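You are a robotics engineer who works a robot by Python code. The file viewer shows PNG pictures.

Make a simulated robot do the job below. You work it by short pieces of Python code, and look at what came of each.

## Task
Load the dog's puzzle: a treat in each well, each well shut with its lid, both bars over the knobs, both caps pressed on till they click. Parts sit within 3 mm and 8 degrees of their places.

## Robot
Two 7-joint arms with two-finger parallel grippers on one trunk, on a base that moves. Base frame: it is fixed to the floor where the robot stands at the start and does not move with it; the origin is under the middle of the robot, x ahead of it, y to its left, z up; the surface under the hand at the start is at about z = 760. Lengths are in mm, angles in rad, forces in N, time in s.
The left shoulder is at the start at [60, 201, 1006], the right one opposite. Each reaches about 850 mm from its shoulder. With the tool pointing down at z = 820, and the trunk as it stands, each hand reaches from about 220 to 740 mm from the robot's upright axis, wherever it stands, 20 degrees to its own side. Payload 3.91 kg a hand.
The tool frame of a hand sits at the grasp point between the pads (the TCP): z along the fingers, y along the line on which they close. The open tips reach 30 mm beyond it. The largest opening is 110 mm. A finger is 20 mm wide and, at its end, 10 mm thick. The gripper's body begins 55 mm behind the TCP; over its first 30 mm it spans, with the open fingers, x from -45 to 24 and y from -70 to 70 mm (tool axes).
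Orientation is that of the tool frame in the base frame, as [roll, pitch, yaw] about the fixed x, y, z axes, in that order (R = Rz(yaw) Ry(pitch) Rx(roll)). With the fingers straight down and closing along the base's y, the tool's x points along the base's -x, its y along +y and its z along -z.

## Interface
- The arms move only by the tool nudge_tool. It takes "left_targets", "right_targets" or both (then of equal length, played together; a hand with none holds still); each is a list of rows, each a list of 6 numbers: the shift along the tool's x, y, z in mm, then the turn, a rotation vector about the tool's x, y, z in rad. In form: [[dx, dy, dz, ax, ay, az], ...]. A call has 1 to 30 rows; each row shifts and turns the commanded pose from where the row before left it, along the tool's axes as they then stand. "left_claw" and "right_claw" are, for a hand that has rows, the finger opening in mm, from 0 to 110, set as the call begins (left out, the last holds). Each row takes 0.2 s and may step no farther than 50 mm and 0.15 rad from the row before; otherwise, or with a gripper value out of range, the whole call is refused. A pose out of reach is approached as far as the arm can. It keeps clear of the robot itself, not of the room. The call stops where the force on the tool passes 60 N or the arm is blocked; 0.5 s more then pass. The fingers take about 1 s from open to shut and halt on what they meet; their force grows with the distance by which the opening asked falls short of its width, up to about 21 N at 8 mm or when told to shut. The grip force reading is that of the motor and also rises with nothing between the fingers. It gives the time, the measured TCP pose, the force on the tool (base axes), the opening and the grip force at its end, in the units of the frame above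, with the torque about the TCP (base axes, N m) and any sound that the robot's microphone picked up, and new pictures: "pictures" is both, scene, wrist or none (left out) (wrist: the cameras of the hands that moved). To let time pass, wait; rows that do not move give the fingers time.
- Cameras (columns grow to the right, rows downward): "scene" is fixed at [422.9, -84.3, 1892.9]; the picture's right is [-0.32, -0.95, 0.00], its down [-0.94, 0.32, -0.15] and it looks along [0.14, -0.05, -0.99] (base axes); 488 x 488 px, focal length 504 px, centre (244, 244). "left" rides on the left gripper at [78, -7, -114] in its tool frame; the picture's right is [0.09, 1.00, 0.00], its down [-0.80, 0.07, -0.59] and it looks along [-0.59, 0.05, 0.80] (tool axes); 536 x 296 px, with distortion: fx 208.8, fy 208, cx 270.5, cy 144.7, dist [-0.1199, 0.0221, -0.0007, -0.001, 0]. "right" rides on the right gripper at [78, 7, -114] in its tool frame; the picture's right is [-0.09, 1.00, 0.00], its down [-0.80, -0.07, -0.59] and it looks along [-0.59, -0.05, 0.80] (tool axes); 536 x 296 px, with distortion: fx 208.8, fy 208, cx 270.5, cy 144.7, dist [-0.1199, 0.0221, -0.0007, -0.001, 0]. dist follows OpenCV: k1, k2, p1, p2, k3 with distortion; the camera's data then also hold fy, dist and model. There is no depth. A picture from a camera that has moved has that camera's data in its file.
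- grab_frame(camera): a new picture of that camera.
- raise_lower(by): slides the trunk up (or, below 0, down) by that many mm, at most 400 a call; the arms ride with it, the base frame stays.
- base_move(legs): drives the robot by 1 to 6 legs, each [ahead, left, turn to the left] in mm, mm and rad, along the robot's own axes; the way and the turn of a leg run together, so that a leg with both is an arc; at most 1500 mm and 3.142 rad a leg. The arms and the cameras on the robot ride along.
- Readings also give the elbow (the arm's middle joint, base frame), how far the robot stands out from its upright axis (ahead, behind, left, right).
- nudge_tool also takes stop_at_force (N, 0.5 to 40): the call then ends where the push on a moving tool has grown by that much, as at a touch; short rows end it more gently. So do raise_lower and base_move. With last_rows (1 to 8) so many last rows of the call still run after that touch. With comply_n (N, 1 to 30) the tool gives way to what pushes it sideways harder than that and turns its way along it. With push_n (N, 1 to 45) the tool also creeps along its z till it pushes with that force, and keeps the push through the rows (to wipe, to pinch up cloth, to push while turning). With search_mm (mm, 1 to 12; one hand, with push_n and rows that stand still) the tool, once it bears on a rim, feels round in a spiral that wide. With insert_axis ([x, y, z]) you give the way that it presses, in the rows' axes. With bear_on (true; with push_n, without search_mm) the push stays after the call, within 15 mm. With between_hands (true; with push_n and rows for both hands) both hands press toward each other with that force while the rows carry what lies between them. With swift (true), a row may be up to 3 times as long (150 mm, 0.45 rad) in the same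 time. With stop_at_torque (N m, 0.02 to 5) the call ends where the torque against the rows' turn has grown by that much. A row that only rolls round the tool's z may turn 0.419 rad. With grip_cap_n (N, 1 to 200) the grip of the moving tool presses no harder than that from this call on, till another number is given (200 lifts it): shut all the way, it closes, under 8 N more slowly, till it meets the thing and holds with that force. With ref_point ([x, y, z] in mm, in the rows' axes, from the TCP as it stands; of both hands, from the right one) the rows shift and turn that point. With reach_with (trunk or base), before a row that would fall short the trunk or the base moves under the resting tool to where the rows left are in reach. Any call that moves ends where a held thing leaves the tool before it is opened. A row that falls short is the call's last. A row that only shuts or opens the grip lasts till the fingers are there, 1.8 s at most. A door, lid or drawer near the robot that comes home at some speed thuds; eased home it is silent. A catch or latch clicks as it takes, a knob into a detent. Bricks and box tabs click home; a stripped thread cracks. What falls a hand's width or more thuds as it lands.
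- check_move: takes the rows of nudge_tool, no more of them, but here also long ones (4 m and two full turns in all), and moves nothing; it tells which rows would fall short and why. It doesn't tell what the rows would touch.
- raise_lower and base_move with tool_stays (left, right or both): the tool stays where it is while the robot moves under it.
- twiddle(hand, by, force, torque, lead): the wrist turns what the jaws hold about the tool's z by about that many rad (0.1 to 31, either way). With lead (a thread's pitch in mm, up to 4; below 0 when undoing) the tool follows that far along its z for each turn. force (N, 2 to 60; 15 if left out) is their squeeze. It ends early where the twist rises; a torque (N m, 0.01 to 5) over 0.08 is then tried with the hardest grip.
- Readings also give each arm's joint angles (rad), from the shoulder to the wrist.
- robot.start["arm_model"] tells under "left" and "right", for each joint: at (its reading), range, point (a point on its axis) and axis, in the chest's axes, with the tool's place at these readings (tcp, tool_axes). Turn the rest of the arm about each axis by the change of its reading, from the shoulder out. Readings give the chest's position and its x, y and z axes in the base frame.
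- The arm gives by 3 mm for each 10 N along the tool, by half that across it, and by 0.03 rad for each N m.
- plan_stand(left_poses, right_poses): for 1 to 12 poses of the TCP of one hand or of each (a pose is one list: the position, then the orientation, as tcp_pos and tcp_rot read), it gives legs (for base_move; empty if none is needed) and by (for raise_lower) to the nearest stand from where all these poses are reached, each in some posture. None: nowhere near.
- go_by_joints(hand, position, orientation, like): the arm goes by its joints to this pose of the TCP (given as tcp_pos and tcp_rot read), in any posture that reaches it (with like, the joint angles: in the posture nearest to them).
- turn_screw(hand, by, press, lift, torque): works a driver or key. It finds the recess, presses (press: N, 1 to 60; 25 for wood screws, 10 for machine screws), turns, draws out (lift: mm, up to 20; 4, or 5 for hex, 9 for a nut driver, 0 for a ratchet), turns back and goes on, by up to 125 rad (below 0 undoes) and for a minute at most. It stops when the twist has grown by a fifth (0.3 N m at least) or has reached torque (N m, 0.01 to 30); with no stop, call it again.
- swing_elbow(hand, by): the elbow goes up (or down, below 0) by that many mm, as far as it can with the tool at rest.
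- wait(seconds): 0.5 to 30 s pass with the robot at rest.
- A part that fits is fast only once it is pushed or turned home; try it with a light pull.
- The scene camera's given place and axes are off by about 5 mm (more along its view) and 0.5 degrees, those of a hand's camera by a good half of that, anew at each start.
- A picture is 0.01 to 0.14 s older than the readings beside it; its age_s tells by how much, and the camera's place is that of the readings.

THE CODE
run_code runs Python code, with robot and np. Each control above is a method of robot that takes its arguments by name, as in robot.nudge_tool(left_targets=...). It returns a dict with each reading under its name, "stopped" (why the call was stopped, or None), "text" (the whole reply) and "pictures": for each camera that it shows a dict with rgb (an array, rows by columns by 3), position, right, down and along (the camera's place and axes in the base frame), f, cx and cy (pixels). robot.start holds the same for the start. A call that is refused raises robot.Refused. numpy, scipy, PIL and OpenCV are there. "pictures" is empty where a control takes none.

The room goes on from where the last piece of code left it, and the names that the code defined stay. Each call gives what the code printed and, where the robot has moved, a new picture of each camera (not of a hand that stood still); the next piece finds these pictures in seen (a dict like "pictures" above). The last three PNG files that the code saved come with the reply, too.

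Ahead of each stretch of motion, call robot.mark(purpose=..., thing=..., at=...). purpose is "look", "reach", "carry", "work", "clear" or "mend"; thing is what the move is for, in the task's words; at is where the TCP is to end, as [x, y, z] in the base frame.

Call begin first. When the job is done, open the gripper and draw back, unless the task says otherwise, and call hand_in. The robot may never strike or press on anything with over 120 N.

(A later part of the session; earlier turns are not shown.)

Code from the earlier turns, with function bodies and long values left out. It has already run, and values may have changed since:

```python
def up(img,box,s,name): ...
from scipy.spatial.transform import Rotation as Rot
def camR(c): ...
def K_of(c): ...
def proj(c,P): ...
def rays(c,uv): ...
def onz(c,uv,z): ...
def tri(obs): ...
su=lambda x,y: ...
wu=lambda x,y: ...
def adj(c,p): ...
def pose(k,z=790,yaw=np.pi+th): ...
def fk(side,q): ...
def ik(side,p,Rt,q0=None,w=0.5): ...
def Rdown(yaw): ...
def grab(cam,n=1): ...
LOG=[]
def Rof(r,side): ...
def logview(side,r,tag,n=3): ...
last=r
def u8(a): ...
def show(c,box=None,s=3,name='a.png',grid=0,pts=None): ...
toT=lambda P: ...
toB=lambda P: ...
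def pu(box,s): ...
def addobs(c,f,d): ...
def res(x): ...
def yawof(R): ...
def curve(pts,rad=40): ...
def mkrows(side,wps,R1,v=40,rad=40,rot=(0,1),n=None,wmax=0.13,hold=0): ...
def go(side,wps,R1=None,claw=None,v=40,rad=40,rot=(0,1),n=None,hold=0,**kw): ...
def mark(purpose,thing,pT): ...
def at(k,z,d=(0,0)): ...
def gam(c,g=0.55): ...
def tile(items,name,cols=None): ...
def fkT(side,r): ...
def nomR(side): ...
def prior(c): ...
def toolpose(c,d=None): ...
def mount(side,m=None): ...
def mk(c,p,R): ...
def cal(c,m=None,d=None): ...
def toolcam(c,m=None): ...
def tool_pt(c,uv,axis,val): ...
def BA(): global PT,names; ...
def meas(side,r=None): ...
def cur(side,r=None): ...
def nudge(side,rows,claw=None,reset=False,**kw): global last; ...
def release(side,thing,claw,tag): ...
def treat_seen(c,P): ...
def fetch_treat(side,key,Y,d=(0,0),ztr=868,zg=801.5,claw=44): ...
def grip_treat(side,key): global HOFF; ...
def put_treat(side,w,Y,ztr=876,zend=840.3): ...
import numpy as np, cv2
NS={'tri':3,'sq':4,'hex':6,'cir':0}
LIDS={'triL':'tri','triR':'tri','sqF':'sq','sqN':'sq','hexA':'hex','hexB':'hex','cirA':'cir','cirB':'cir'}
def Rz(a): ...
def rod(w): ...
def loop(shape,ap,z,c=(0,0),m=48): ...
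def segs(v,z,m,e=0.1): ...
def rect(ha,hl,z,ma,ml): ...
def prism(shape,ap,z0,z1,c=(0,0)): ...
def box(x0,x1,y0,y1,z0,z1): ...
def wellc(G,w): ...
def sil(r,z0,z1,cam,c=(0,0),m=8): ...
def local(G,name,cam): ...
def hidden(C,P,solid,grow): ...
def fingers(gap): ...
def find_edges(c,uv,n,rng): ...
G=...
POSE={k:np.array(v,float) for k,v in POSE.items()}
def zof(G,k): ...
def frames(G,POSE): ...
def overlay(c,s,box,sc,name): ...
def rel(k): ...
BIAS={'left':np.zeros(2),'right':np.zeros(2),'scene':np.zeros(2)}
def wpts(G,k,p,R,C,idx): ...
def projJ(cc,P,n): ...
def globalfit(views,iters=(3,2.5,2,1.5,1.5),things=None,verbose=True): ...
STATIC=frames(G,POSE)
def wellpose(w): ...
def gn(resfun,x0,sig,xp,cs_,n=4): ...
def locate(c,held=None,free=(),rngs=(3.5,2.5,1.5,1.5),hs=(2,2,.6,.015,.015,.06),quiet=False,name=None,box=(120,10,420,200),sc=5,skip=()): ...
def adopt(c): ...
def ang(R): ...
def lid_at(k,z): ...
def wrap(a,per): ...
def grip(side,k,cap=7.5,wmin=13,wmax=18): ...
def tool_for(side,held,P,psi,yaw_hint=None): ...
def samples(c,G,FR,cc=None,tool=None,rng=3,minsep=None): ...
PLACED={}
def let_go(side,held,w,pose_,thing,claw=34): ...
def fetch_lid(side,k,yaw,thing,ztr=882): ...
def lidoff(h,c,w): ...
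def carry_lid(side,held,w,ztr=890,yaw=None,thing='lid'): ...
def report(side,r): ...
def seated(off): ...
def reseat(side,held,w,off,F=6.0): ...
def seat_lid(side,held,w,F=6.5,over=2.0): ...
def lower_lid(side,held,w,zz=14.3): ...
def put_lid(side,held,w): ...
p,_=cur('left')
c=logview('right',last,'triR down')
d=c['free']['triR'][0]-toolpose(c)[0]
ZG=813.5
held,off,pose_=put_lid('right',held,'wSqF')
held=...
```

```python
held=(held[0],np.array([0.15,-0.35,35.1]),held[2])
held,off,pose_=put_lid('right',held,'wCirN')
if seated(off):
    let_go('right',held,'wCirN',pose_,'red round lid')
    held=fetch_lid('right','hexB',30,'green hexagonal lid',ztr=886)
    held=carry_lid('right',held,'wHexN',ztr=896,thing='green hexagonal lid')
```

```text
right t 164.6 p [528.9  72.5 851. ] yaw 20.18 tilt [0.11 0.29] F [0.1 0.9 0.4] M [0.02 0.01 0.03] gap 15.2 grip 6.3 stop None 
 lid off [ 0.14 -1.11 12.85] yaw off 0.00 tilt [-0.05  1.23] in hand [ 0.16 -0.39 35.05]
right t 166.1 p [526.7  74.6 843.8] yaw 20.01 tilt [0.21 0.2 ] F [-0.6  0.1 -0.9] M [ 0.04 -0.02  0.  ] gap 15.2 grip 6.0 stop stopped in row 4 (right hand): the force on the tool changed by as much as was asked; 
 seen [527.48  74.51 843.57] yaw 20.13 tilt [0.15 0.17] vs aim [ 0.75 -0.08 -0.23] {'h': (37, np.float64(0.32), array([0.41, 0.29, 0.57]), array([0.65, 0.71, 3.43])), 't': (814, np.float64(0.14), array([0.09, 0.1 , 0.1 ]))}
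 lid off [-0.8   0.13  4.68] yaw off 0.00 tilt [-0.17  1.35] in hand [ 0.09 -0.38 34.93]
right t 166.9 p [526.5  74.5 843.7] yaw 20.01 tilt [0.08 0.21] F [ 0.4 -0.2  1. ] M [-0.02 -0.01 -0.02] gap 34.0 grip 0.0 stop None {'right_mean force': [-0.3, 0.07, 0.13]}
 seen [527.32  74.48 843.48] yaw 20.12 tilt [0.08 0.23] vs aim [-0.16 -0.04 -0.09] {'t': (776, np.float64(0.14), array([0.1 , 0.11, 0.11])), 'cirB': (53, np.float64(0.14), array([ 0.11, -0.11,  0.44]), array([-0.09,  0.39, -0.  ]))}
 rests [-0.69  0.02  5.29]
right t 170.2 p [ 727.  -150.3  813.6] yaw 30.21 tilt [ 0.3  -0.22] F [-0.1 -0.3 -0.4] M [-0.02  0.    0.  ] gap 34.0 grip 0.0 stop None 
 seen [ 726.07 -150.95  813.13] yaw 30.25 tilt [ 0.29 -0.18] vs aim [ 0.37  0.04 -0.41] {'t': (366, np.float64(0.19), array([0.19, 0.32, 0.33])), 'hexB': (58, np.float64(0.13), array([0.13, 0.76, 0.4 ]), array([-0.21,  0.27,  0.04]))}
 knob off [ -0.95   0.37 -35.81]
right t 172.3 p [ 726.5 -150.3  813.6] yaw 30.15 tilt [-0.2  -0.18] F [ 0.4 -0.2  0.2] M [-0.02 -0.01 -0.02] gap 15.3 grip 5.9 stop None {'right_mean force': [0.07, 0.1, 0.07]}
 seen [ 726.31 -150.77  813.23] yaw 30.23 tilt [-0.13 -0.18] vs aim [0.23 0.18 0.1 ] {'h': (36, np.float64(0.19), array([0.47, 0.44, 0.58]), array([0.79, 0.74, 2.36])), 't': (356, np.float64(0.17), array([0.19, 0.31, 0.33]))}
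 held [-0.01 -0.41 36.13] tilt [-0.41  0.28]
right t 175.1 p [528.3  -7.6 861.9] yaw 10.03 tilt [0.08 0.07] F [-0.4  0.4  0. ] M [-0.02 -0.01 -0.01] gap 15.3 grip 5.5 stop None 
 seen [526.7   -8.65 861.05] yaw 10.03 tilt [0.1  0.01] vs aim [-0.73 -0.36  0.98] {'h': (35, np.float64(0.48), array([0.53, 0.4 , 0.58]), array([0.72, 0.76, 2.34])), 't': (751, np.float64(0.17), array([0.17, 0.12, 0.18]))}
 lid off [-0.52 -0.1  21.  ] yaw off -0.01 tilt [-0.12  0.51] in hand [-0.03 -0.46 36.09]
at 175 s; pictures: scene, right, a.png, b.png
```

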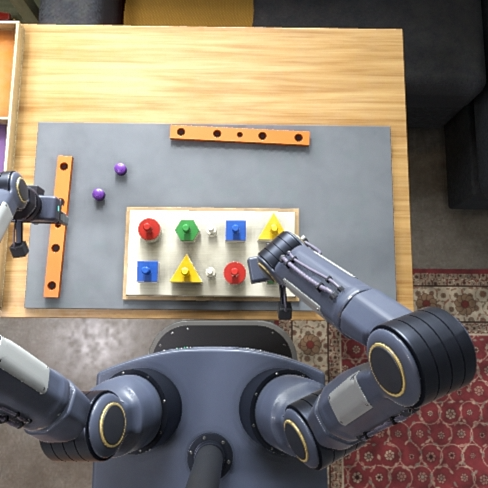

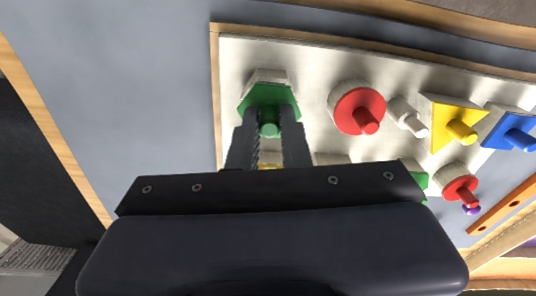

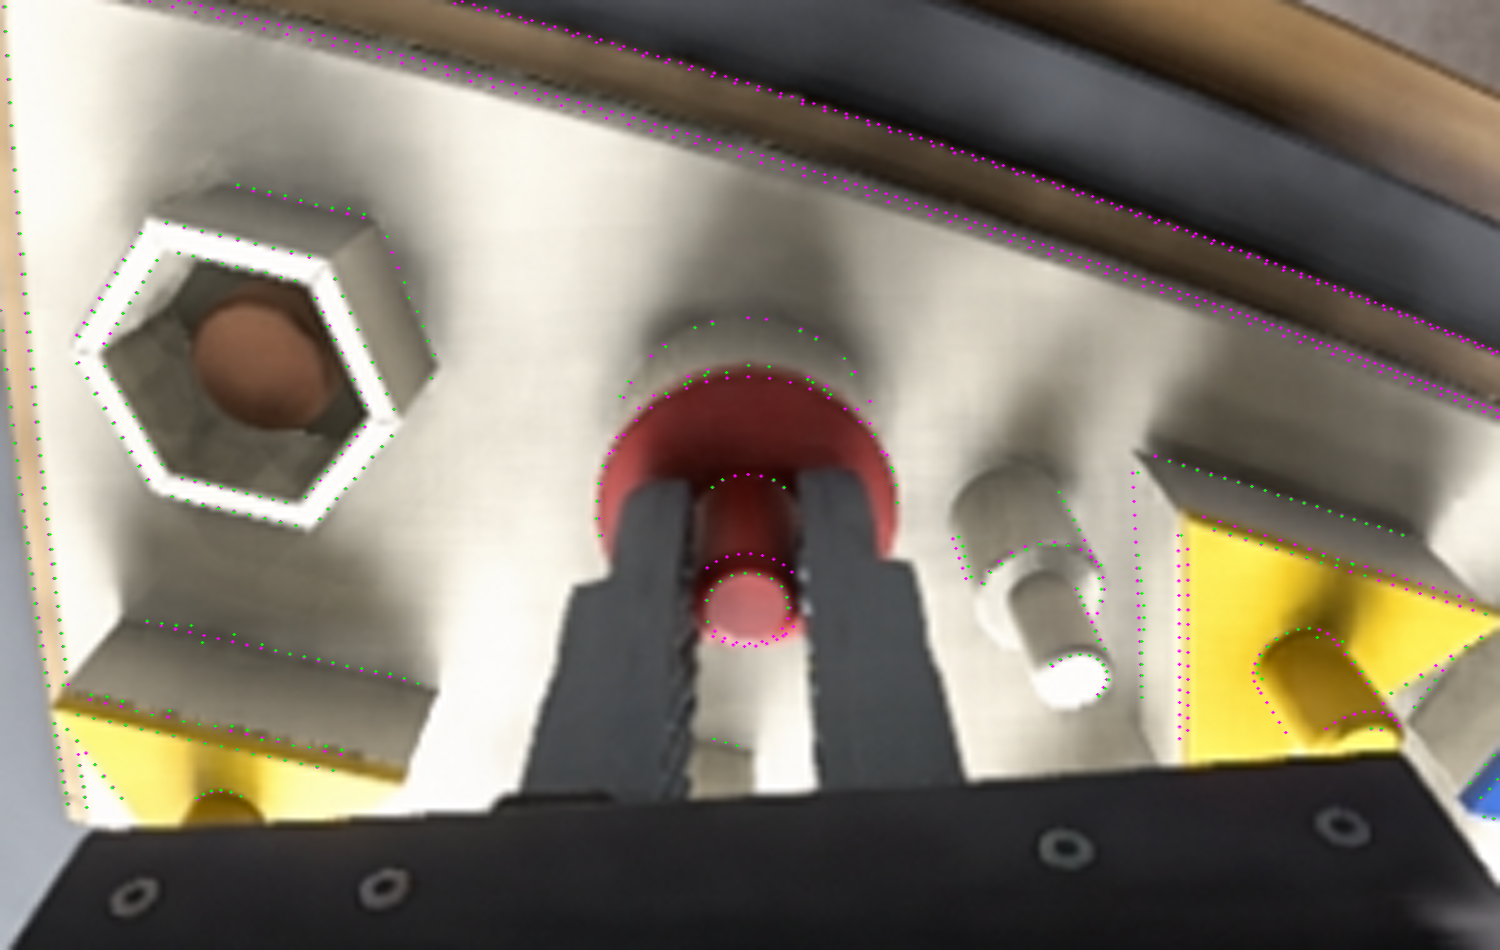

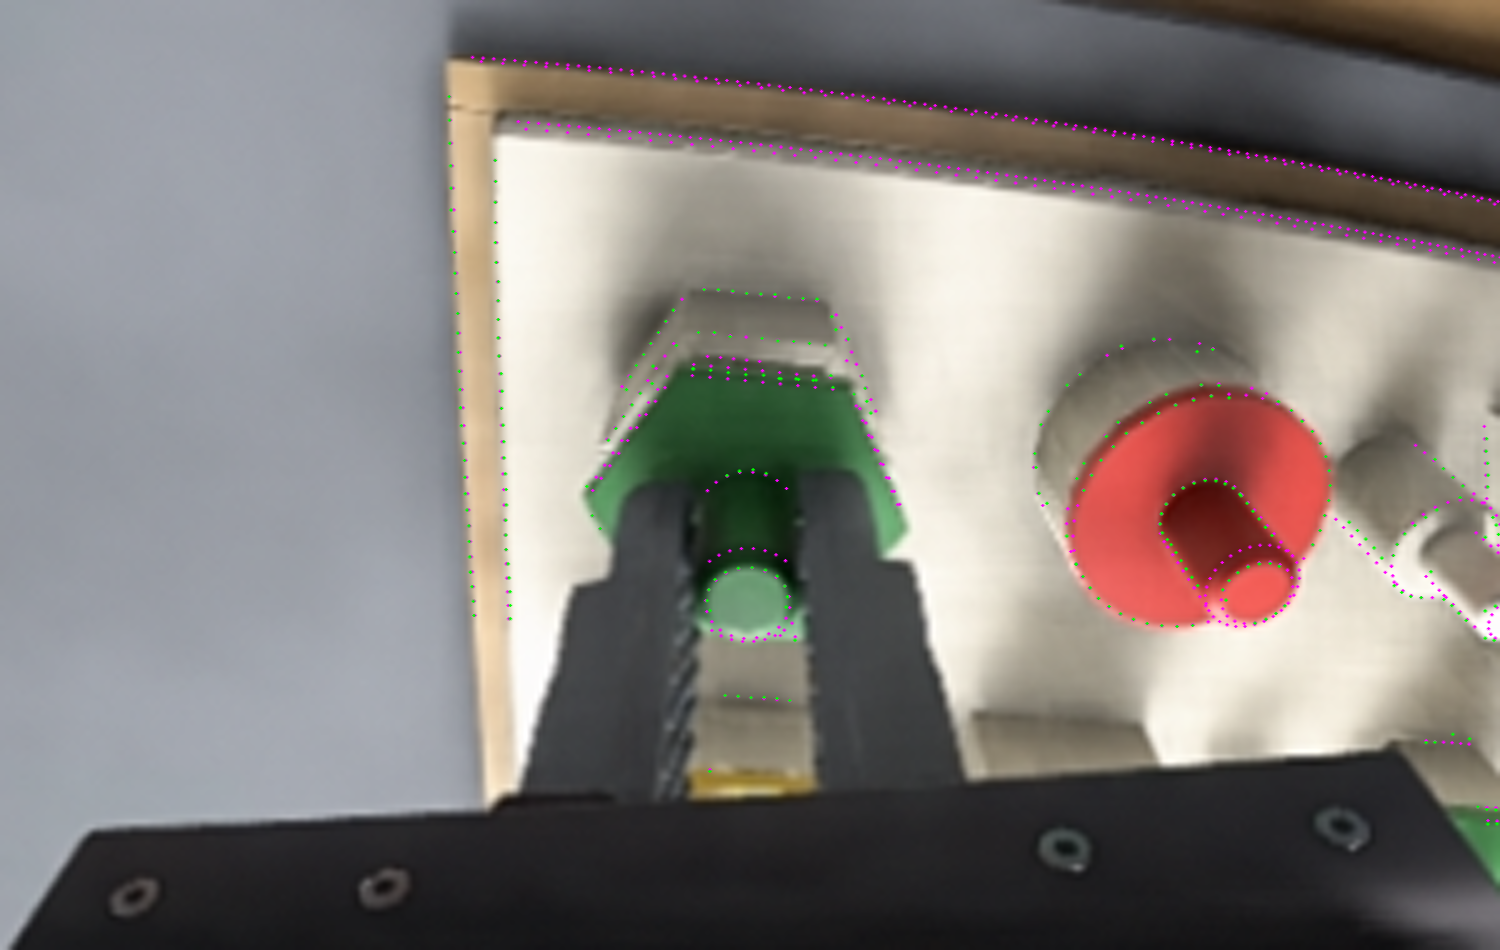

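```python
held=lower_lid('right',held,'wHexN',15)
held,off,pose_=seat_lid('right',held,'wHexN')
if seated(off):
    let_go('right',held,'wHexN',pose_,'green hexagonal lid')
    p,_=cur('right'); YB=POSE['barF'][2]+np.pi/2
    wps=[[p[0],p[1],886],lid_at('barF',886),lid_at('barF',822)]
    print(robot.check_move(right_targets=mkrows('right',wps+[lid_at('barF',800)],YB,rad=[12,35,5],rot=(0.12,0.8)))['text'])
```

```text
right t 176.0 p [528.2  -8.4 853.6] yaw 10.03 tilt [0.08 0.07] F [ 0.2 -0.3 -0.2] M [ 0.01 -0.03 -0.02] gap 15.3 grip 5.6 stop None 
 lid off [-0.05  0.59 14.33] yaw off -0.06 tilt [-0.06  0.59] in hand [ 0.03 -0.47 36.08]
right t 177.0 p [529.2  -8.2 844.7] yaw 10.03 tilt [0.08 0.07] F [ 0.4 -0.1  5.8] M [-0.01  0.07  0.  ] gap 15.2 grip 6.0 stop None 
 seen [528.    -9.01 845.06] yaw 10.05 tilt [0.15 0.04] vs aim [ 0.04 -0.56  1.44] {'h': (35, np.float64(0.25), array([0.38, 0.41, 0.57]), array([0.73, 0.67, 2.13])), 't': (725, np.float64(0.17), array([0.16, 0.11, 0.16]))}
 lid off [ 0.67 -0.45  5.06] yaw off -0.05 tilt [-0.18  0.67] in hand [ 0.06 -0.47 36.04]
right t 178.2 p [529.   -8.5 844.7] yaw 10.03 tilt [-0.06  0.16] F [-0.2  0.5  0.4] M [-0.01 -0.    0.  ] gap 34.5 grip 0.0 stop None {'right_mean force': [-0.21, 0.05, -0.03]}
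 seen [527.82  -9.22 845.09] yaw 10.05 tilt [0.08 0.11] vs aim [-0.18 -0.21  0.02] {'t': (715, np.float64(0.16), array([0.17, 0.11, 0.17])), 'hexB': (57, np.float64(0.17), array([-0.24, -0.24,  0.31]), array([-0.08,  0.42, -0.28]))}
 rests [ 0.43 -0.68  5.16]
every row is in reach
at 178 s; pictures: scene, right, a.png
```

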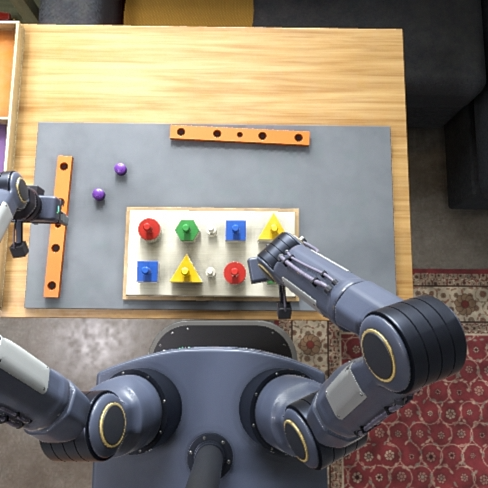

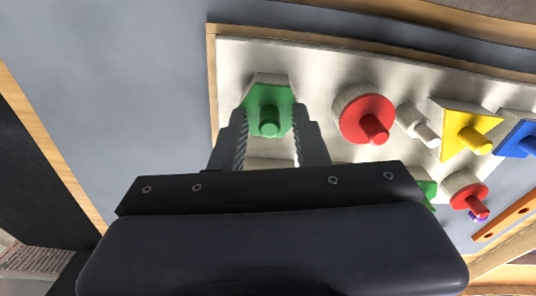

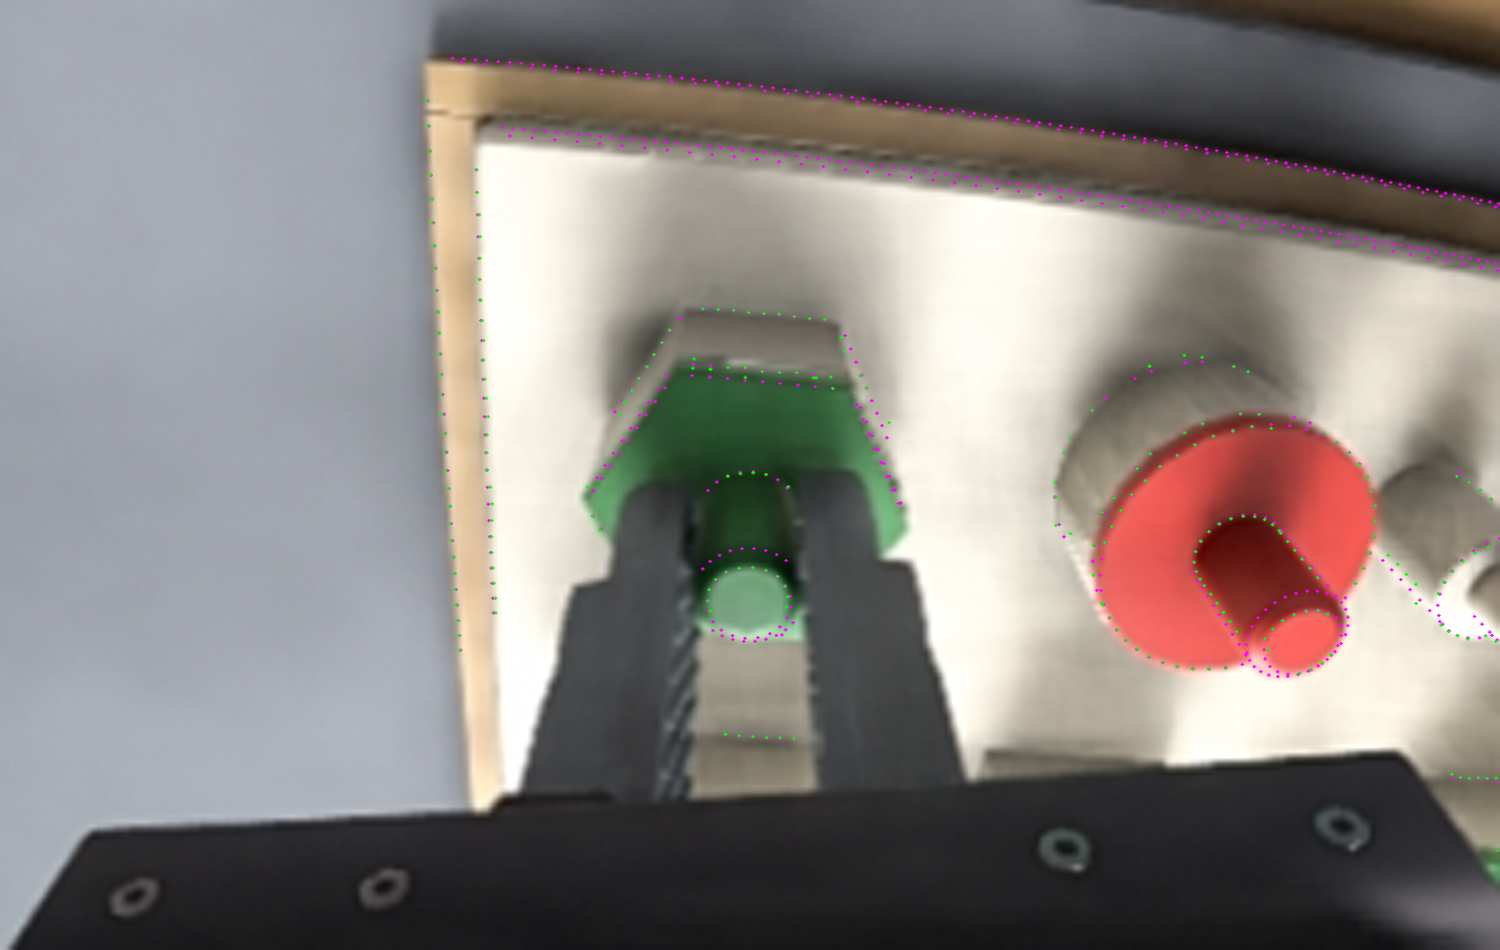

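```python
mark('reach','bar',lid_at('barF',801))
go('right',wps,YB,claw=50,rad=[12,35],rot=(0.12,0.8))
c=logview('right',last,'barF hover'); locate(c,free=['barF'],name='a.png',box=(0,0,536,230),sc=3); adopt(c)
# refine the seated lids over all views taken since each was let go
tags=[v['tag'] for v in LOG]; start={k:tags.index(k+' rel') for k in LIDS}
acc={k:[] for k in LIDS}
for i,v in enumerate(LOG):
    ks=[k for k in LIDS if i>=start[k]]
    if not ks: continue
    FR={k:STATIC[k] for k in ks+['board']}; s=samples(v,G,FR,rng=1.8)
    if s is None: continue
    for k in ks:
        h=s['own']==k
        if v['gap']<20: h&=~((np.abs(s['uv'][:,0]-268)<62)&(s['uv'][:,1]>60))
        if h.sum()>10: acc[k].append((cal(v),(s['P'][h]-FR[k][0])@FR[k][1],s['q'][h],s['n'][h],s['w'][h],s['bias'][h]@BIAS[v['side']]))
for k in LIDS:
    p,R=STATIC[k]
    def rf(x): return np.concatenate([((proj(cc,Pl@(Rz(x[3])@R).T+p+x[:3])-q)*n).sum(1)+b for cc,Pl,q,n,w,b in acc[k]]),np.concatenate([a[4] for a in acc[k]])
    x,sd,mad=gn(rf,np.zeros(4),[1,1,1,.03],np.zeros(4),.35,6)
    STATIC[k]=(p+x[:3],Rz(x[3])@R); W,psi=wellpose(PLACED[k]); n=NS[LIDS[k]]
    print(k,PLACED[k],len(acc[k]),np.round(STATIC[k][0]-W,2),'yaw %.2f'%(np.degrees(wrap(np.arctan2(STATIC[k][1][1,0],STATIC[k][1][0,0])-psi,2*np.pi/n)) if n else 0),np.round(sd[:3],2),round(mad,2))
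```

```text
right t 183.3 p [849.2  64.3 821.5] yaw 87.10 tilt [-0.13 -0.26] F [0.4 0.4 0. ] M [-0.01 -0.    0.03] gap 50.2 grip 0.0 stop None 
 seen [848.89  62.55 820.76] yaw 87.08 tilt [-0.12 -0.29] vs aim [ 0.19 -1.13 -1.07] {'t': (368, np.float64(0.29), array([0.38, 0.38, 0.4 ])), 'barF': (168, np.float64(0.07), array([-0.1 ,  0.46,  0.28]), array([-0.31, -0.07, -0.09]))}
triL wTriN 30 [-0.77  0.03  4.91] yaw 0.05 [0.03 0.04 0.04] 0.28
triR wTriF 13 [ 0.98 -0.08  5.02] yaw -0.04 [0.06 0.06 0.06] 0.27
sqF wSqN 22 [ 0.64 -0.44  4.95] yaw 0.10 [0.04 0.07 0.06] 0.09
sqN wSqF 2 [ 0.04 -0.95  5.14] yaw 0.25 [0.14 0.13 0.19] 0.16
hexA wHexF 20 [-0.83  0.36  4.97] yaw 0.17 [0.07 0.06 0.06] 0.13
hexB wHexN 1 [ 0.56 -0.66  5.09] yaw -0.28 [0.39 0.19 0.77] 0.22
cirA wCirF 17 [ 0.5  -0.37  4.88] yaw 0.00 [0.08 0.1  0.07] 0.16
cirB wCirN 5 [-0.74  0.07  4.94] yaw 0.00 [0.15 0.16 0.29] 0.16
at 183 s; pictures: scene, right, a.png
```

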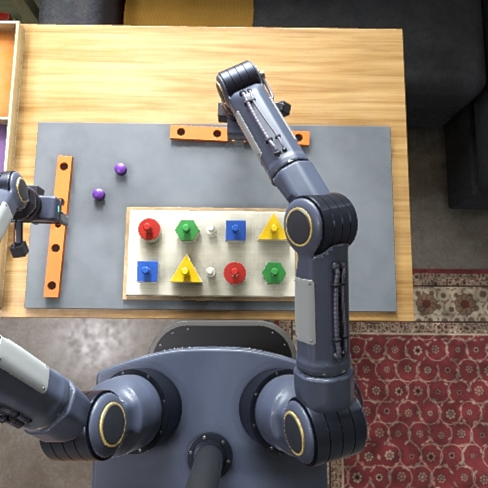

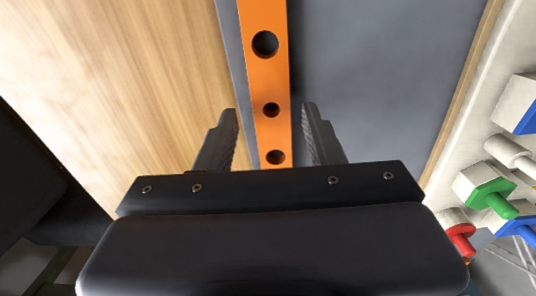

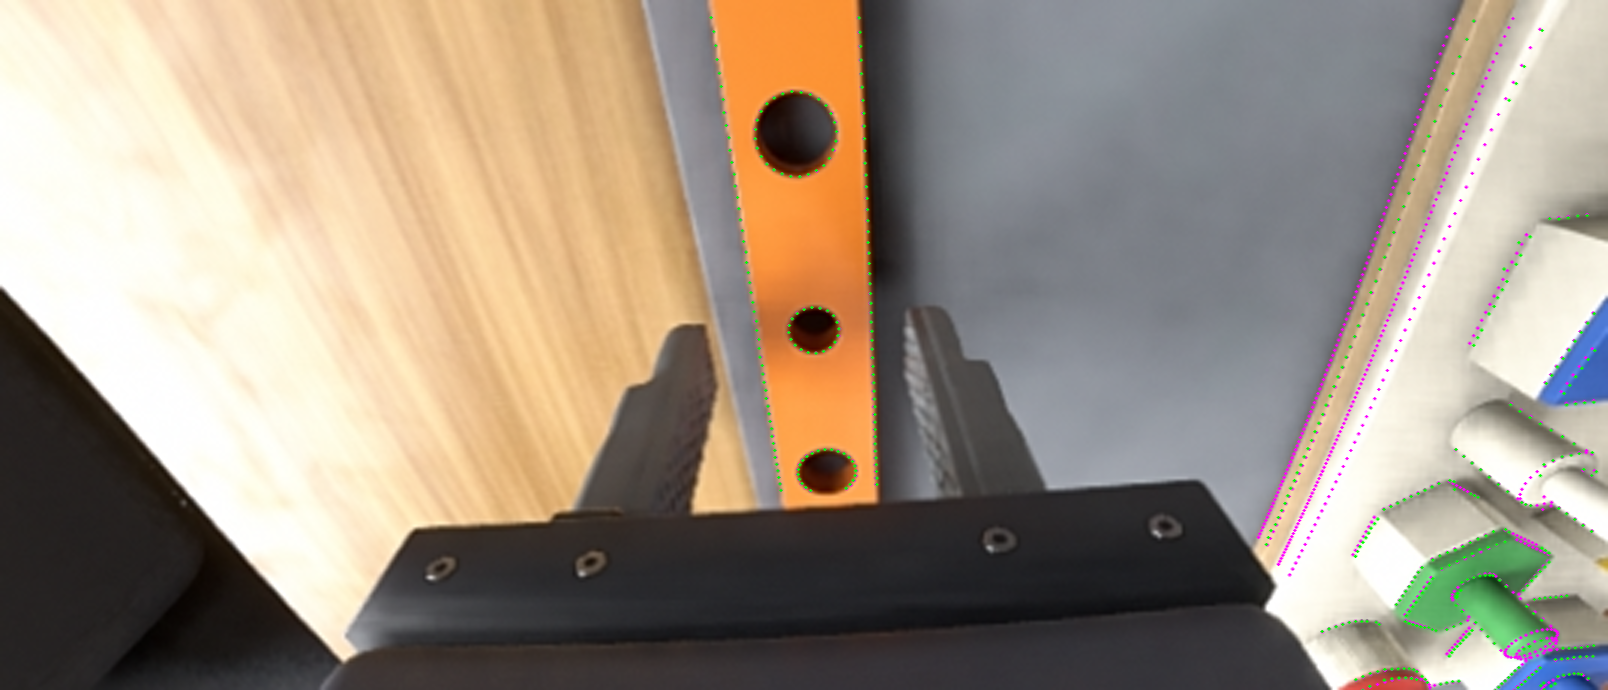

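```python
bp,bR=c['free']['barF']; STATIC['barF']=(np.array([bp[0],bp[1],G['zbar']]),Rz(np.arctan2(bR[1,0],bR[0,0])))
YB=np.arctan2(bR[1,0],bR[0,0])+np.pi/2
go('right',[lid_at('barF',800.5)],YB,v=6,stop_at_force=3)
c=logview('right',last,'barF down'); locate(c,free=['barF']); adopt(c); print(c['free']['barF'][0]-toolpose(c)[0])
held=grip('right','barF',cap=18,wmin=28,wmax=34)
print(np.round(ang(held[2]@(Rdown(np.pi/2).T).T),2))
show(gam(LOG[-1],.8),(150,0,390,190),5,'a.png')
```

```text
right t 184.8 p [849.2  64.3 801.6] yaw 87.10 tilt [0.25 0.31] F [-0.4 -0.   0.3] M [0.   0.02 0.  ] gap 50.2 grip 0.0 stop None 
 seen [848.24  63.32 801.26] yaw 87.11 tilt [0.31 0.32] vs aim [-0.38 -0.66  0.38] {'t': (271, np.float64(0.25), array([0.38, 0.44, 0.4 ])), 'barF': (138, np.float64(0.08), array([-0.32,  0.35, -0.02]), array([-0.31, -0.02,  0.06]))}
[ -0.26909141   0.82166247 -24.50026262]
right t 186.2 p [849.1  64.6 801.5] yaw 87.10 tilt [0.06 0.15] F [-1.1 -1.   2. ] M [0.11 0.05 0.01] gap 32.0 grip 16.2 stop None {'right_mean force': [-0.22, 0.11, 0.29]}
 seen [848.3   63.5  801.65] yaw 87.10 tilt [0.17 0.16] vs aim [0.06 0.17 0.39] {'h': (114, np.float64(0.11), array([0.19, 0.11, 0.39]), array([0.84, 0.52, 0.13])), 't': (266, np.float64(0.26), array([0.38, 0.45, 0.41]))}
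 held [-0.83 -0.6  24.05] tilt [-0.23 -0.24]
[0.42 0.39 0.03]
at 186 s; pictures: scene, right, a.png
```

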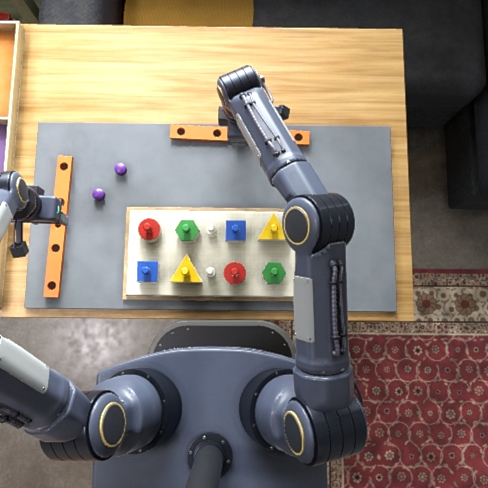

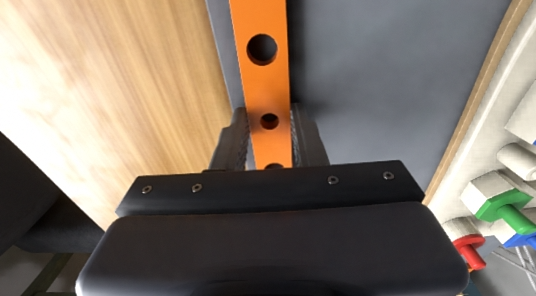

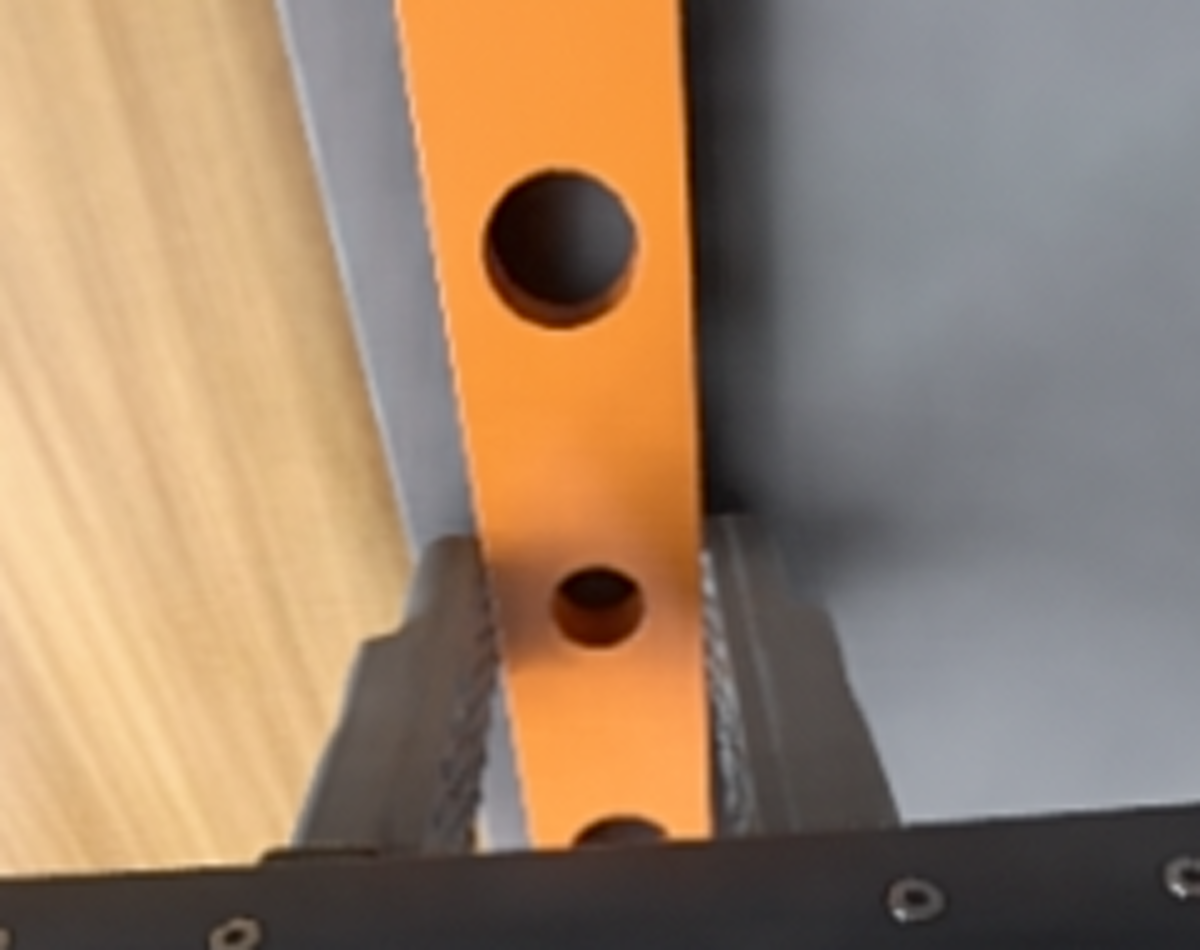

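```python
def rowpose(r):
    p,R=STATIC['board']; return p+R@np.array([r*G['row'],0,0]), POSE['board'][2]
def baroff(h,c,r):
    W,psi=rowpose(r); tp,tR=toolpose(c); Pl=tp+tR@h[1]; Rl=tR@h[2]
    ends=[Pl+Rl@np.array([0,y,-G['bh']]) for y in (-135,135)]; ends.sort(key=lambda e:e[1])
    print(' bar off',np.round(Pl-W,2),'yaw off %.2f'%np.degrees(wrap(np.arctan2(Rl[1,0],Rl[0,0])-psi,np.pi)),'tilt',np.round(np.degrees([-Rl[1,2],Rl[0,2]]),2),'underside z right/left',np.round([e[2] for e in ends],1),'in hand',np.round(h[1],2))
    return Pl-W,(Pl,Rl)
def bar_tool(side,held,r,ztop,d=(0,0),dpsi=0,yaw=None):
    W,psi=rowpose(r); P,Rt=tool_for(side,held,W+[d[0],d[1],ztop],psi+dpsi,yaw)
    return P,Rt
def levelled(side,held,r,ztop,d,dpsi,yaw=None):
    """keep the tool upright across the bar, level the bar along its length"""
    P,Rt=bar_tool(side,held,r,ztop,d,dpsi,yaw); y=yawof(Rt); R0=Rdown(y); w=Rot.from_matrix(R0.T@Rt).as_rotvec(); Rt=R0@rod([0,w[1],0])
    W,_=rowpose(r); return W+[d[0],d[1],ztop]-Rt@held[1],Rt
DF=(0.2,-0.2); PF=np.radians(0.08)
P,Rt=levelled('right',held,1,31+8+12,DF,PF); Rt=Rdown(yawof(Rt)); p,_=cur('right'); print(P,np.degrees(yawof(Rt)))
mark('carry','bar',P-[0,0,34])
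go('right',[[p[0],p[1],897],[P[0],P[1],897],P],Rt,v=32,rad=[60,16],rot=(0.1,0.85))
c=logview('right',last,'barF over'); held=locate(c,held=held,hs=(1,1,1,.01,.03,.02),name='a.png',box=(60,0,480,200),sc=4); adopt(c); off,pose_=baroff(held,c,1)
```

```text
[620.32615961 123.91926289 879.00192806] 89.48161089613797
right t 189.2 p [619.4 126.  877.8] yaw 89.28 tilt [0.29 0.2 ] F [ 0.4  0.8 -1. ] M [0.04 0.01 0.02] gap 32.0 grip 17.2 stop None 
 seen [619.98 125.08 879.09] yaw 89.36 tilt [0.21 0.24] vs aim [-0.03  0.43  0.51] {'h': (110, np.float64(0.16), array([0.21, 0.12, 0.51]), array([0.57, 0.75, 0.14])), 't': (370, np.float64(0.23), array([0.19, 0.23, 0.21]))}
 bar off [-0.46  1.06 50.88] yaw off 0.01 tilt [ 0.67 -0.13] underside z right/left [841.5 844.7] in hand [-0.99 -0.39 24.25]
at 189 s; pictures: scene, right, a.png
```

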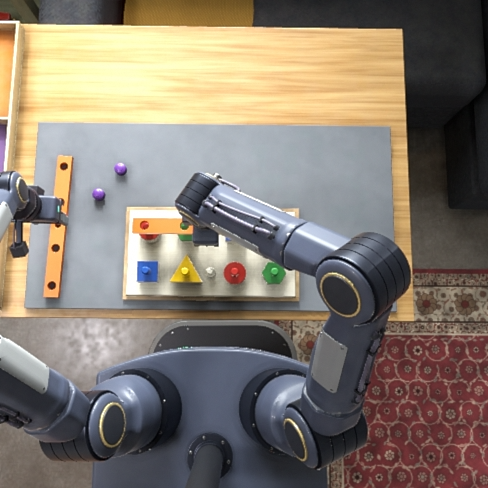

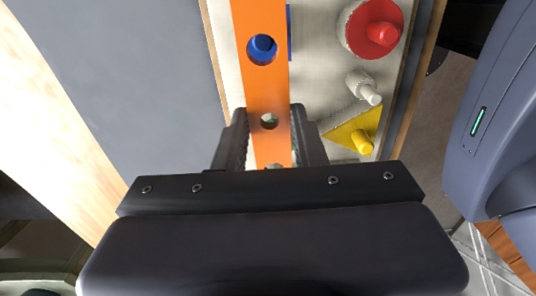

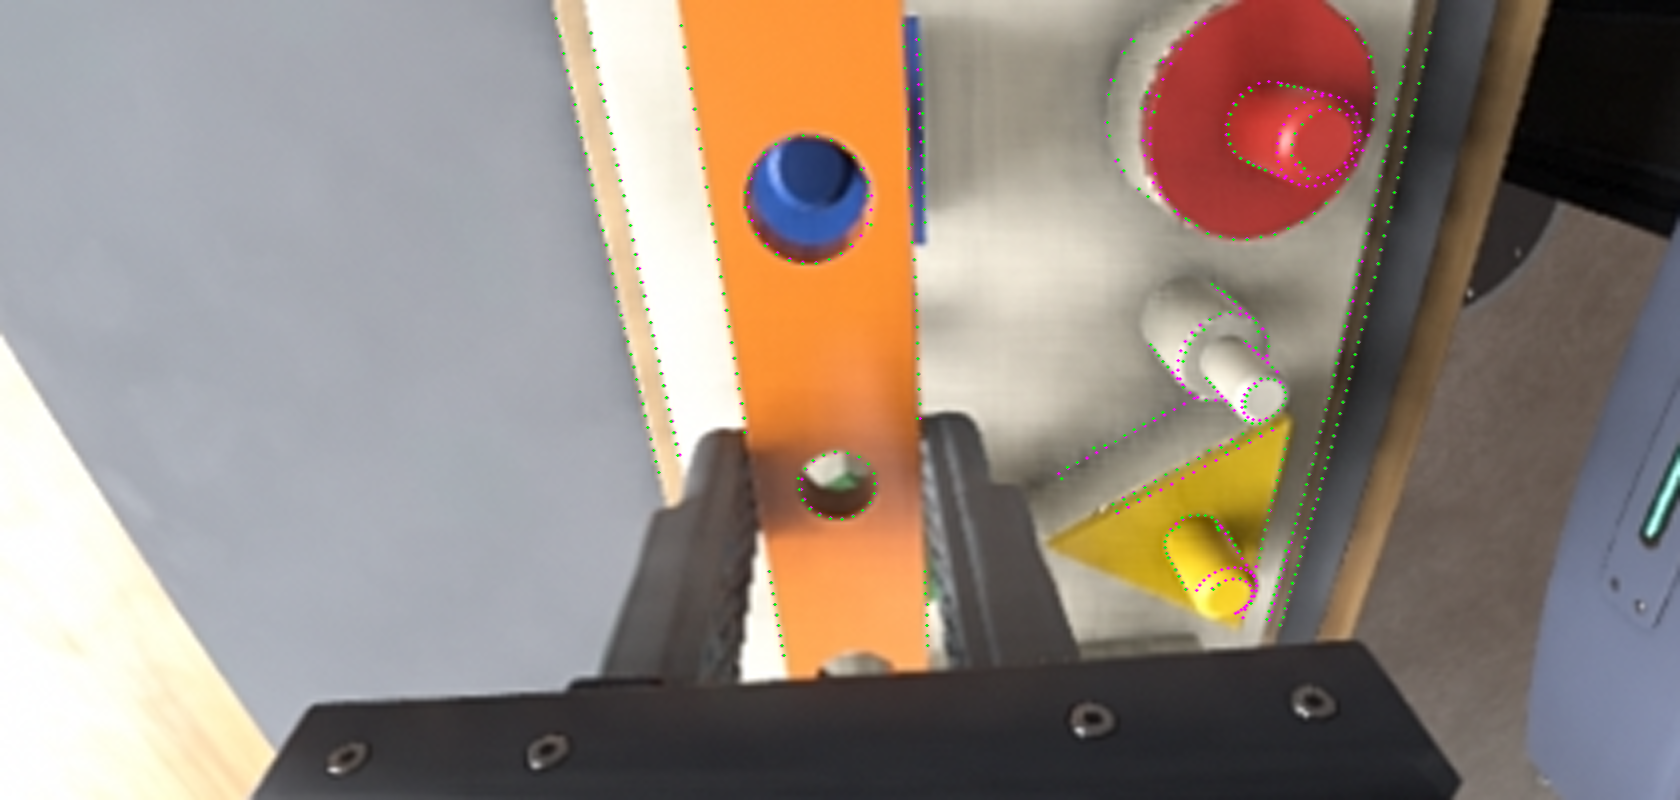

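```python
def lower_bar(side,held,r,ztop,d,dpsi,F=None,v=4,name='a.png'):
    W,psi=rowpose(r); P,Rt=tool_for(side,held,W+[d[0],d[1],ztop],psi+dpsi); p,R=cur(side)
    dy=yawof(Rt)-yawof(R); Rt=Rz(dy if abs(dy)>np.radians(.15) else 0)@R; P=W+[d[0],d[1],ztop]-Rt@held[1]
    wp=[[P[0],P[1],p[2]-1.5],P] if p[2]-P[2]>12 else [P]
    go(side,wp,Rt,v=v,rad=1.2,rot=(0,.3),**({'stop_at_force':F} if F else {}))
    c=logview(side,last,held[0]+' low'); h=locate(c,held=held,hs=(.5,.3,.4,.005,.008,.01),name=name,box=(60,0,480,200),sc=4); adopt(c)
    return (h,*baroff(h,c,r))
held,off,pose_=lower_bar('right',held,1,31+12+2.5,DF,PF)
```

```text
right t 190.0 p [620.7 123.6 872.8] yaw 89.28 tilt [0.17 0.2 ] F [ 0.4  0.4 -1.1] M [0.02 0.03 0.  ] gap 32.0 grip 16.8 stop None 
 seen [620.58 123.07 872.94] yaw 89.37 tilt [0.16 0.26] vs aim [-0.07 -0.67 -0.45] {'h': (111, np.float64(0.16), array([0.19, 0.11, 0.32]), array([0.29, 0.4 , 0.13])), 't': (368, np.float64(0.21), array([0.18, 0.22, 0.2 ]))}
 bar off [ 0.13 -0.91 44.7 ] yaw off 0.02 tilt [ 0.67 -0.11] underside z right/left [835.3 838.5] in hand [-1.05 -0.39 24.28]
at 190 s; pictures: scene, right, a.png
```

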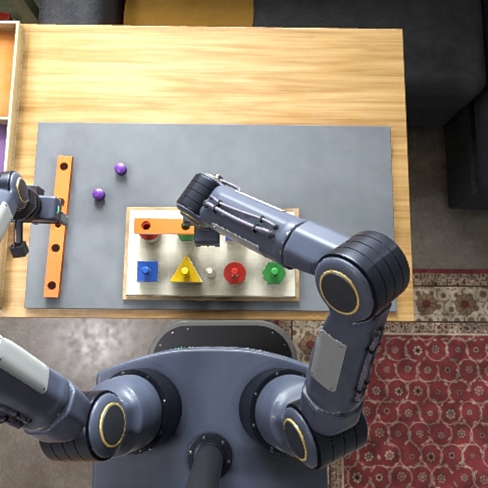

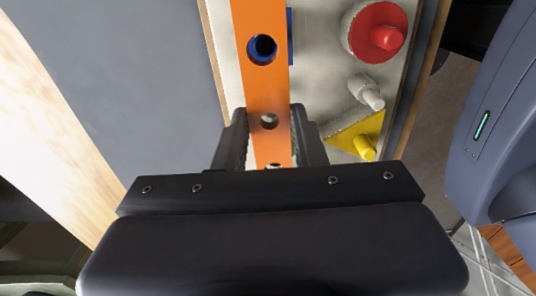

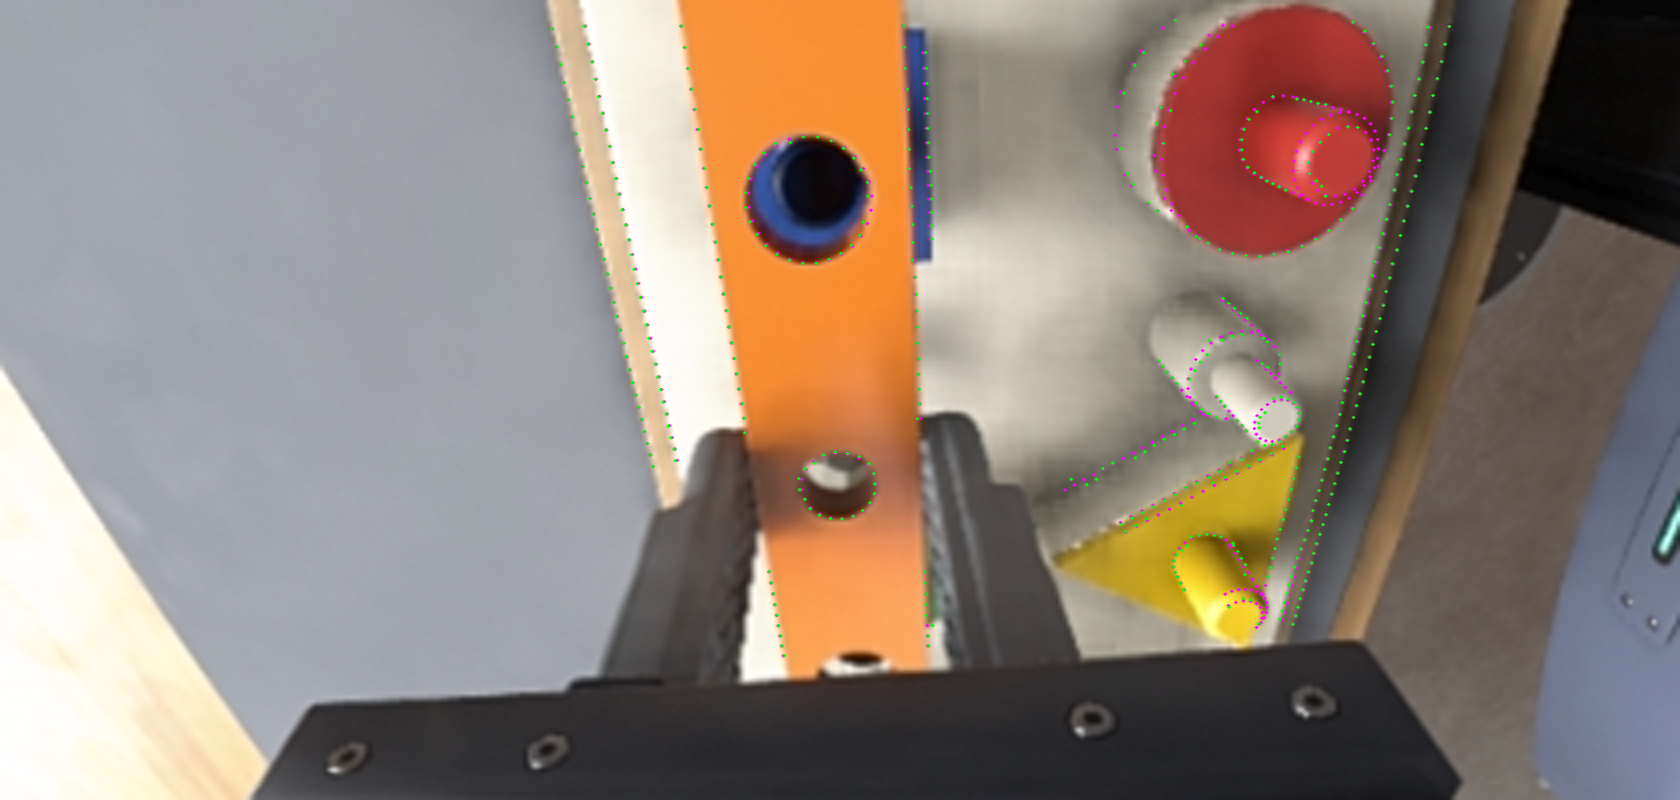

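```python
print((proj(cal(c if False else LOG[-1]),STATIC['sqN'][0]+[0,0,26])[0]-[60,0]+.5)*4-.5)
held,off,pose_=lower_bar('right',held,1,17-2,(0.1,-0.4),PF,F=5,v=5)
```

```text
[812.286279   184.70932018]
right t 192.0 p [620.3 125.2 844.5] yaw 89.28 tilt [0.17 0.2 ] F [ 0.2 -0.8  4.7] M [0.01 0.08 0.06] gap 32.0 grip 17.1 stop None 
 seen [621.47 123.81 844.64] yaw 89.34 tilt [0.15 0.29] vs aim [ 0.99 -0.33  0.96] {'h': (77, np.float64(0.27), array([0.32, 0.12, 0.36]), array([0.29, 0.42, 0.14])), 't': (417, np.float64(0.25), array([0.11, 0.16, 0.17]))}
 bar off [ 1.14 -0.4  16.49] yaw off -0.09 tilt [ 0.57 -0.09] underside z right/left [807.3 810. ] in hand [-0.83 -0.53 24.19]
at 192 s; pictures: scene, right, a.png
```

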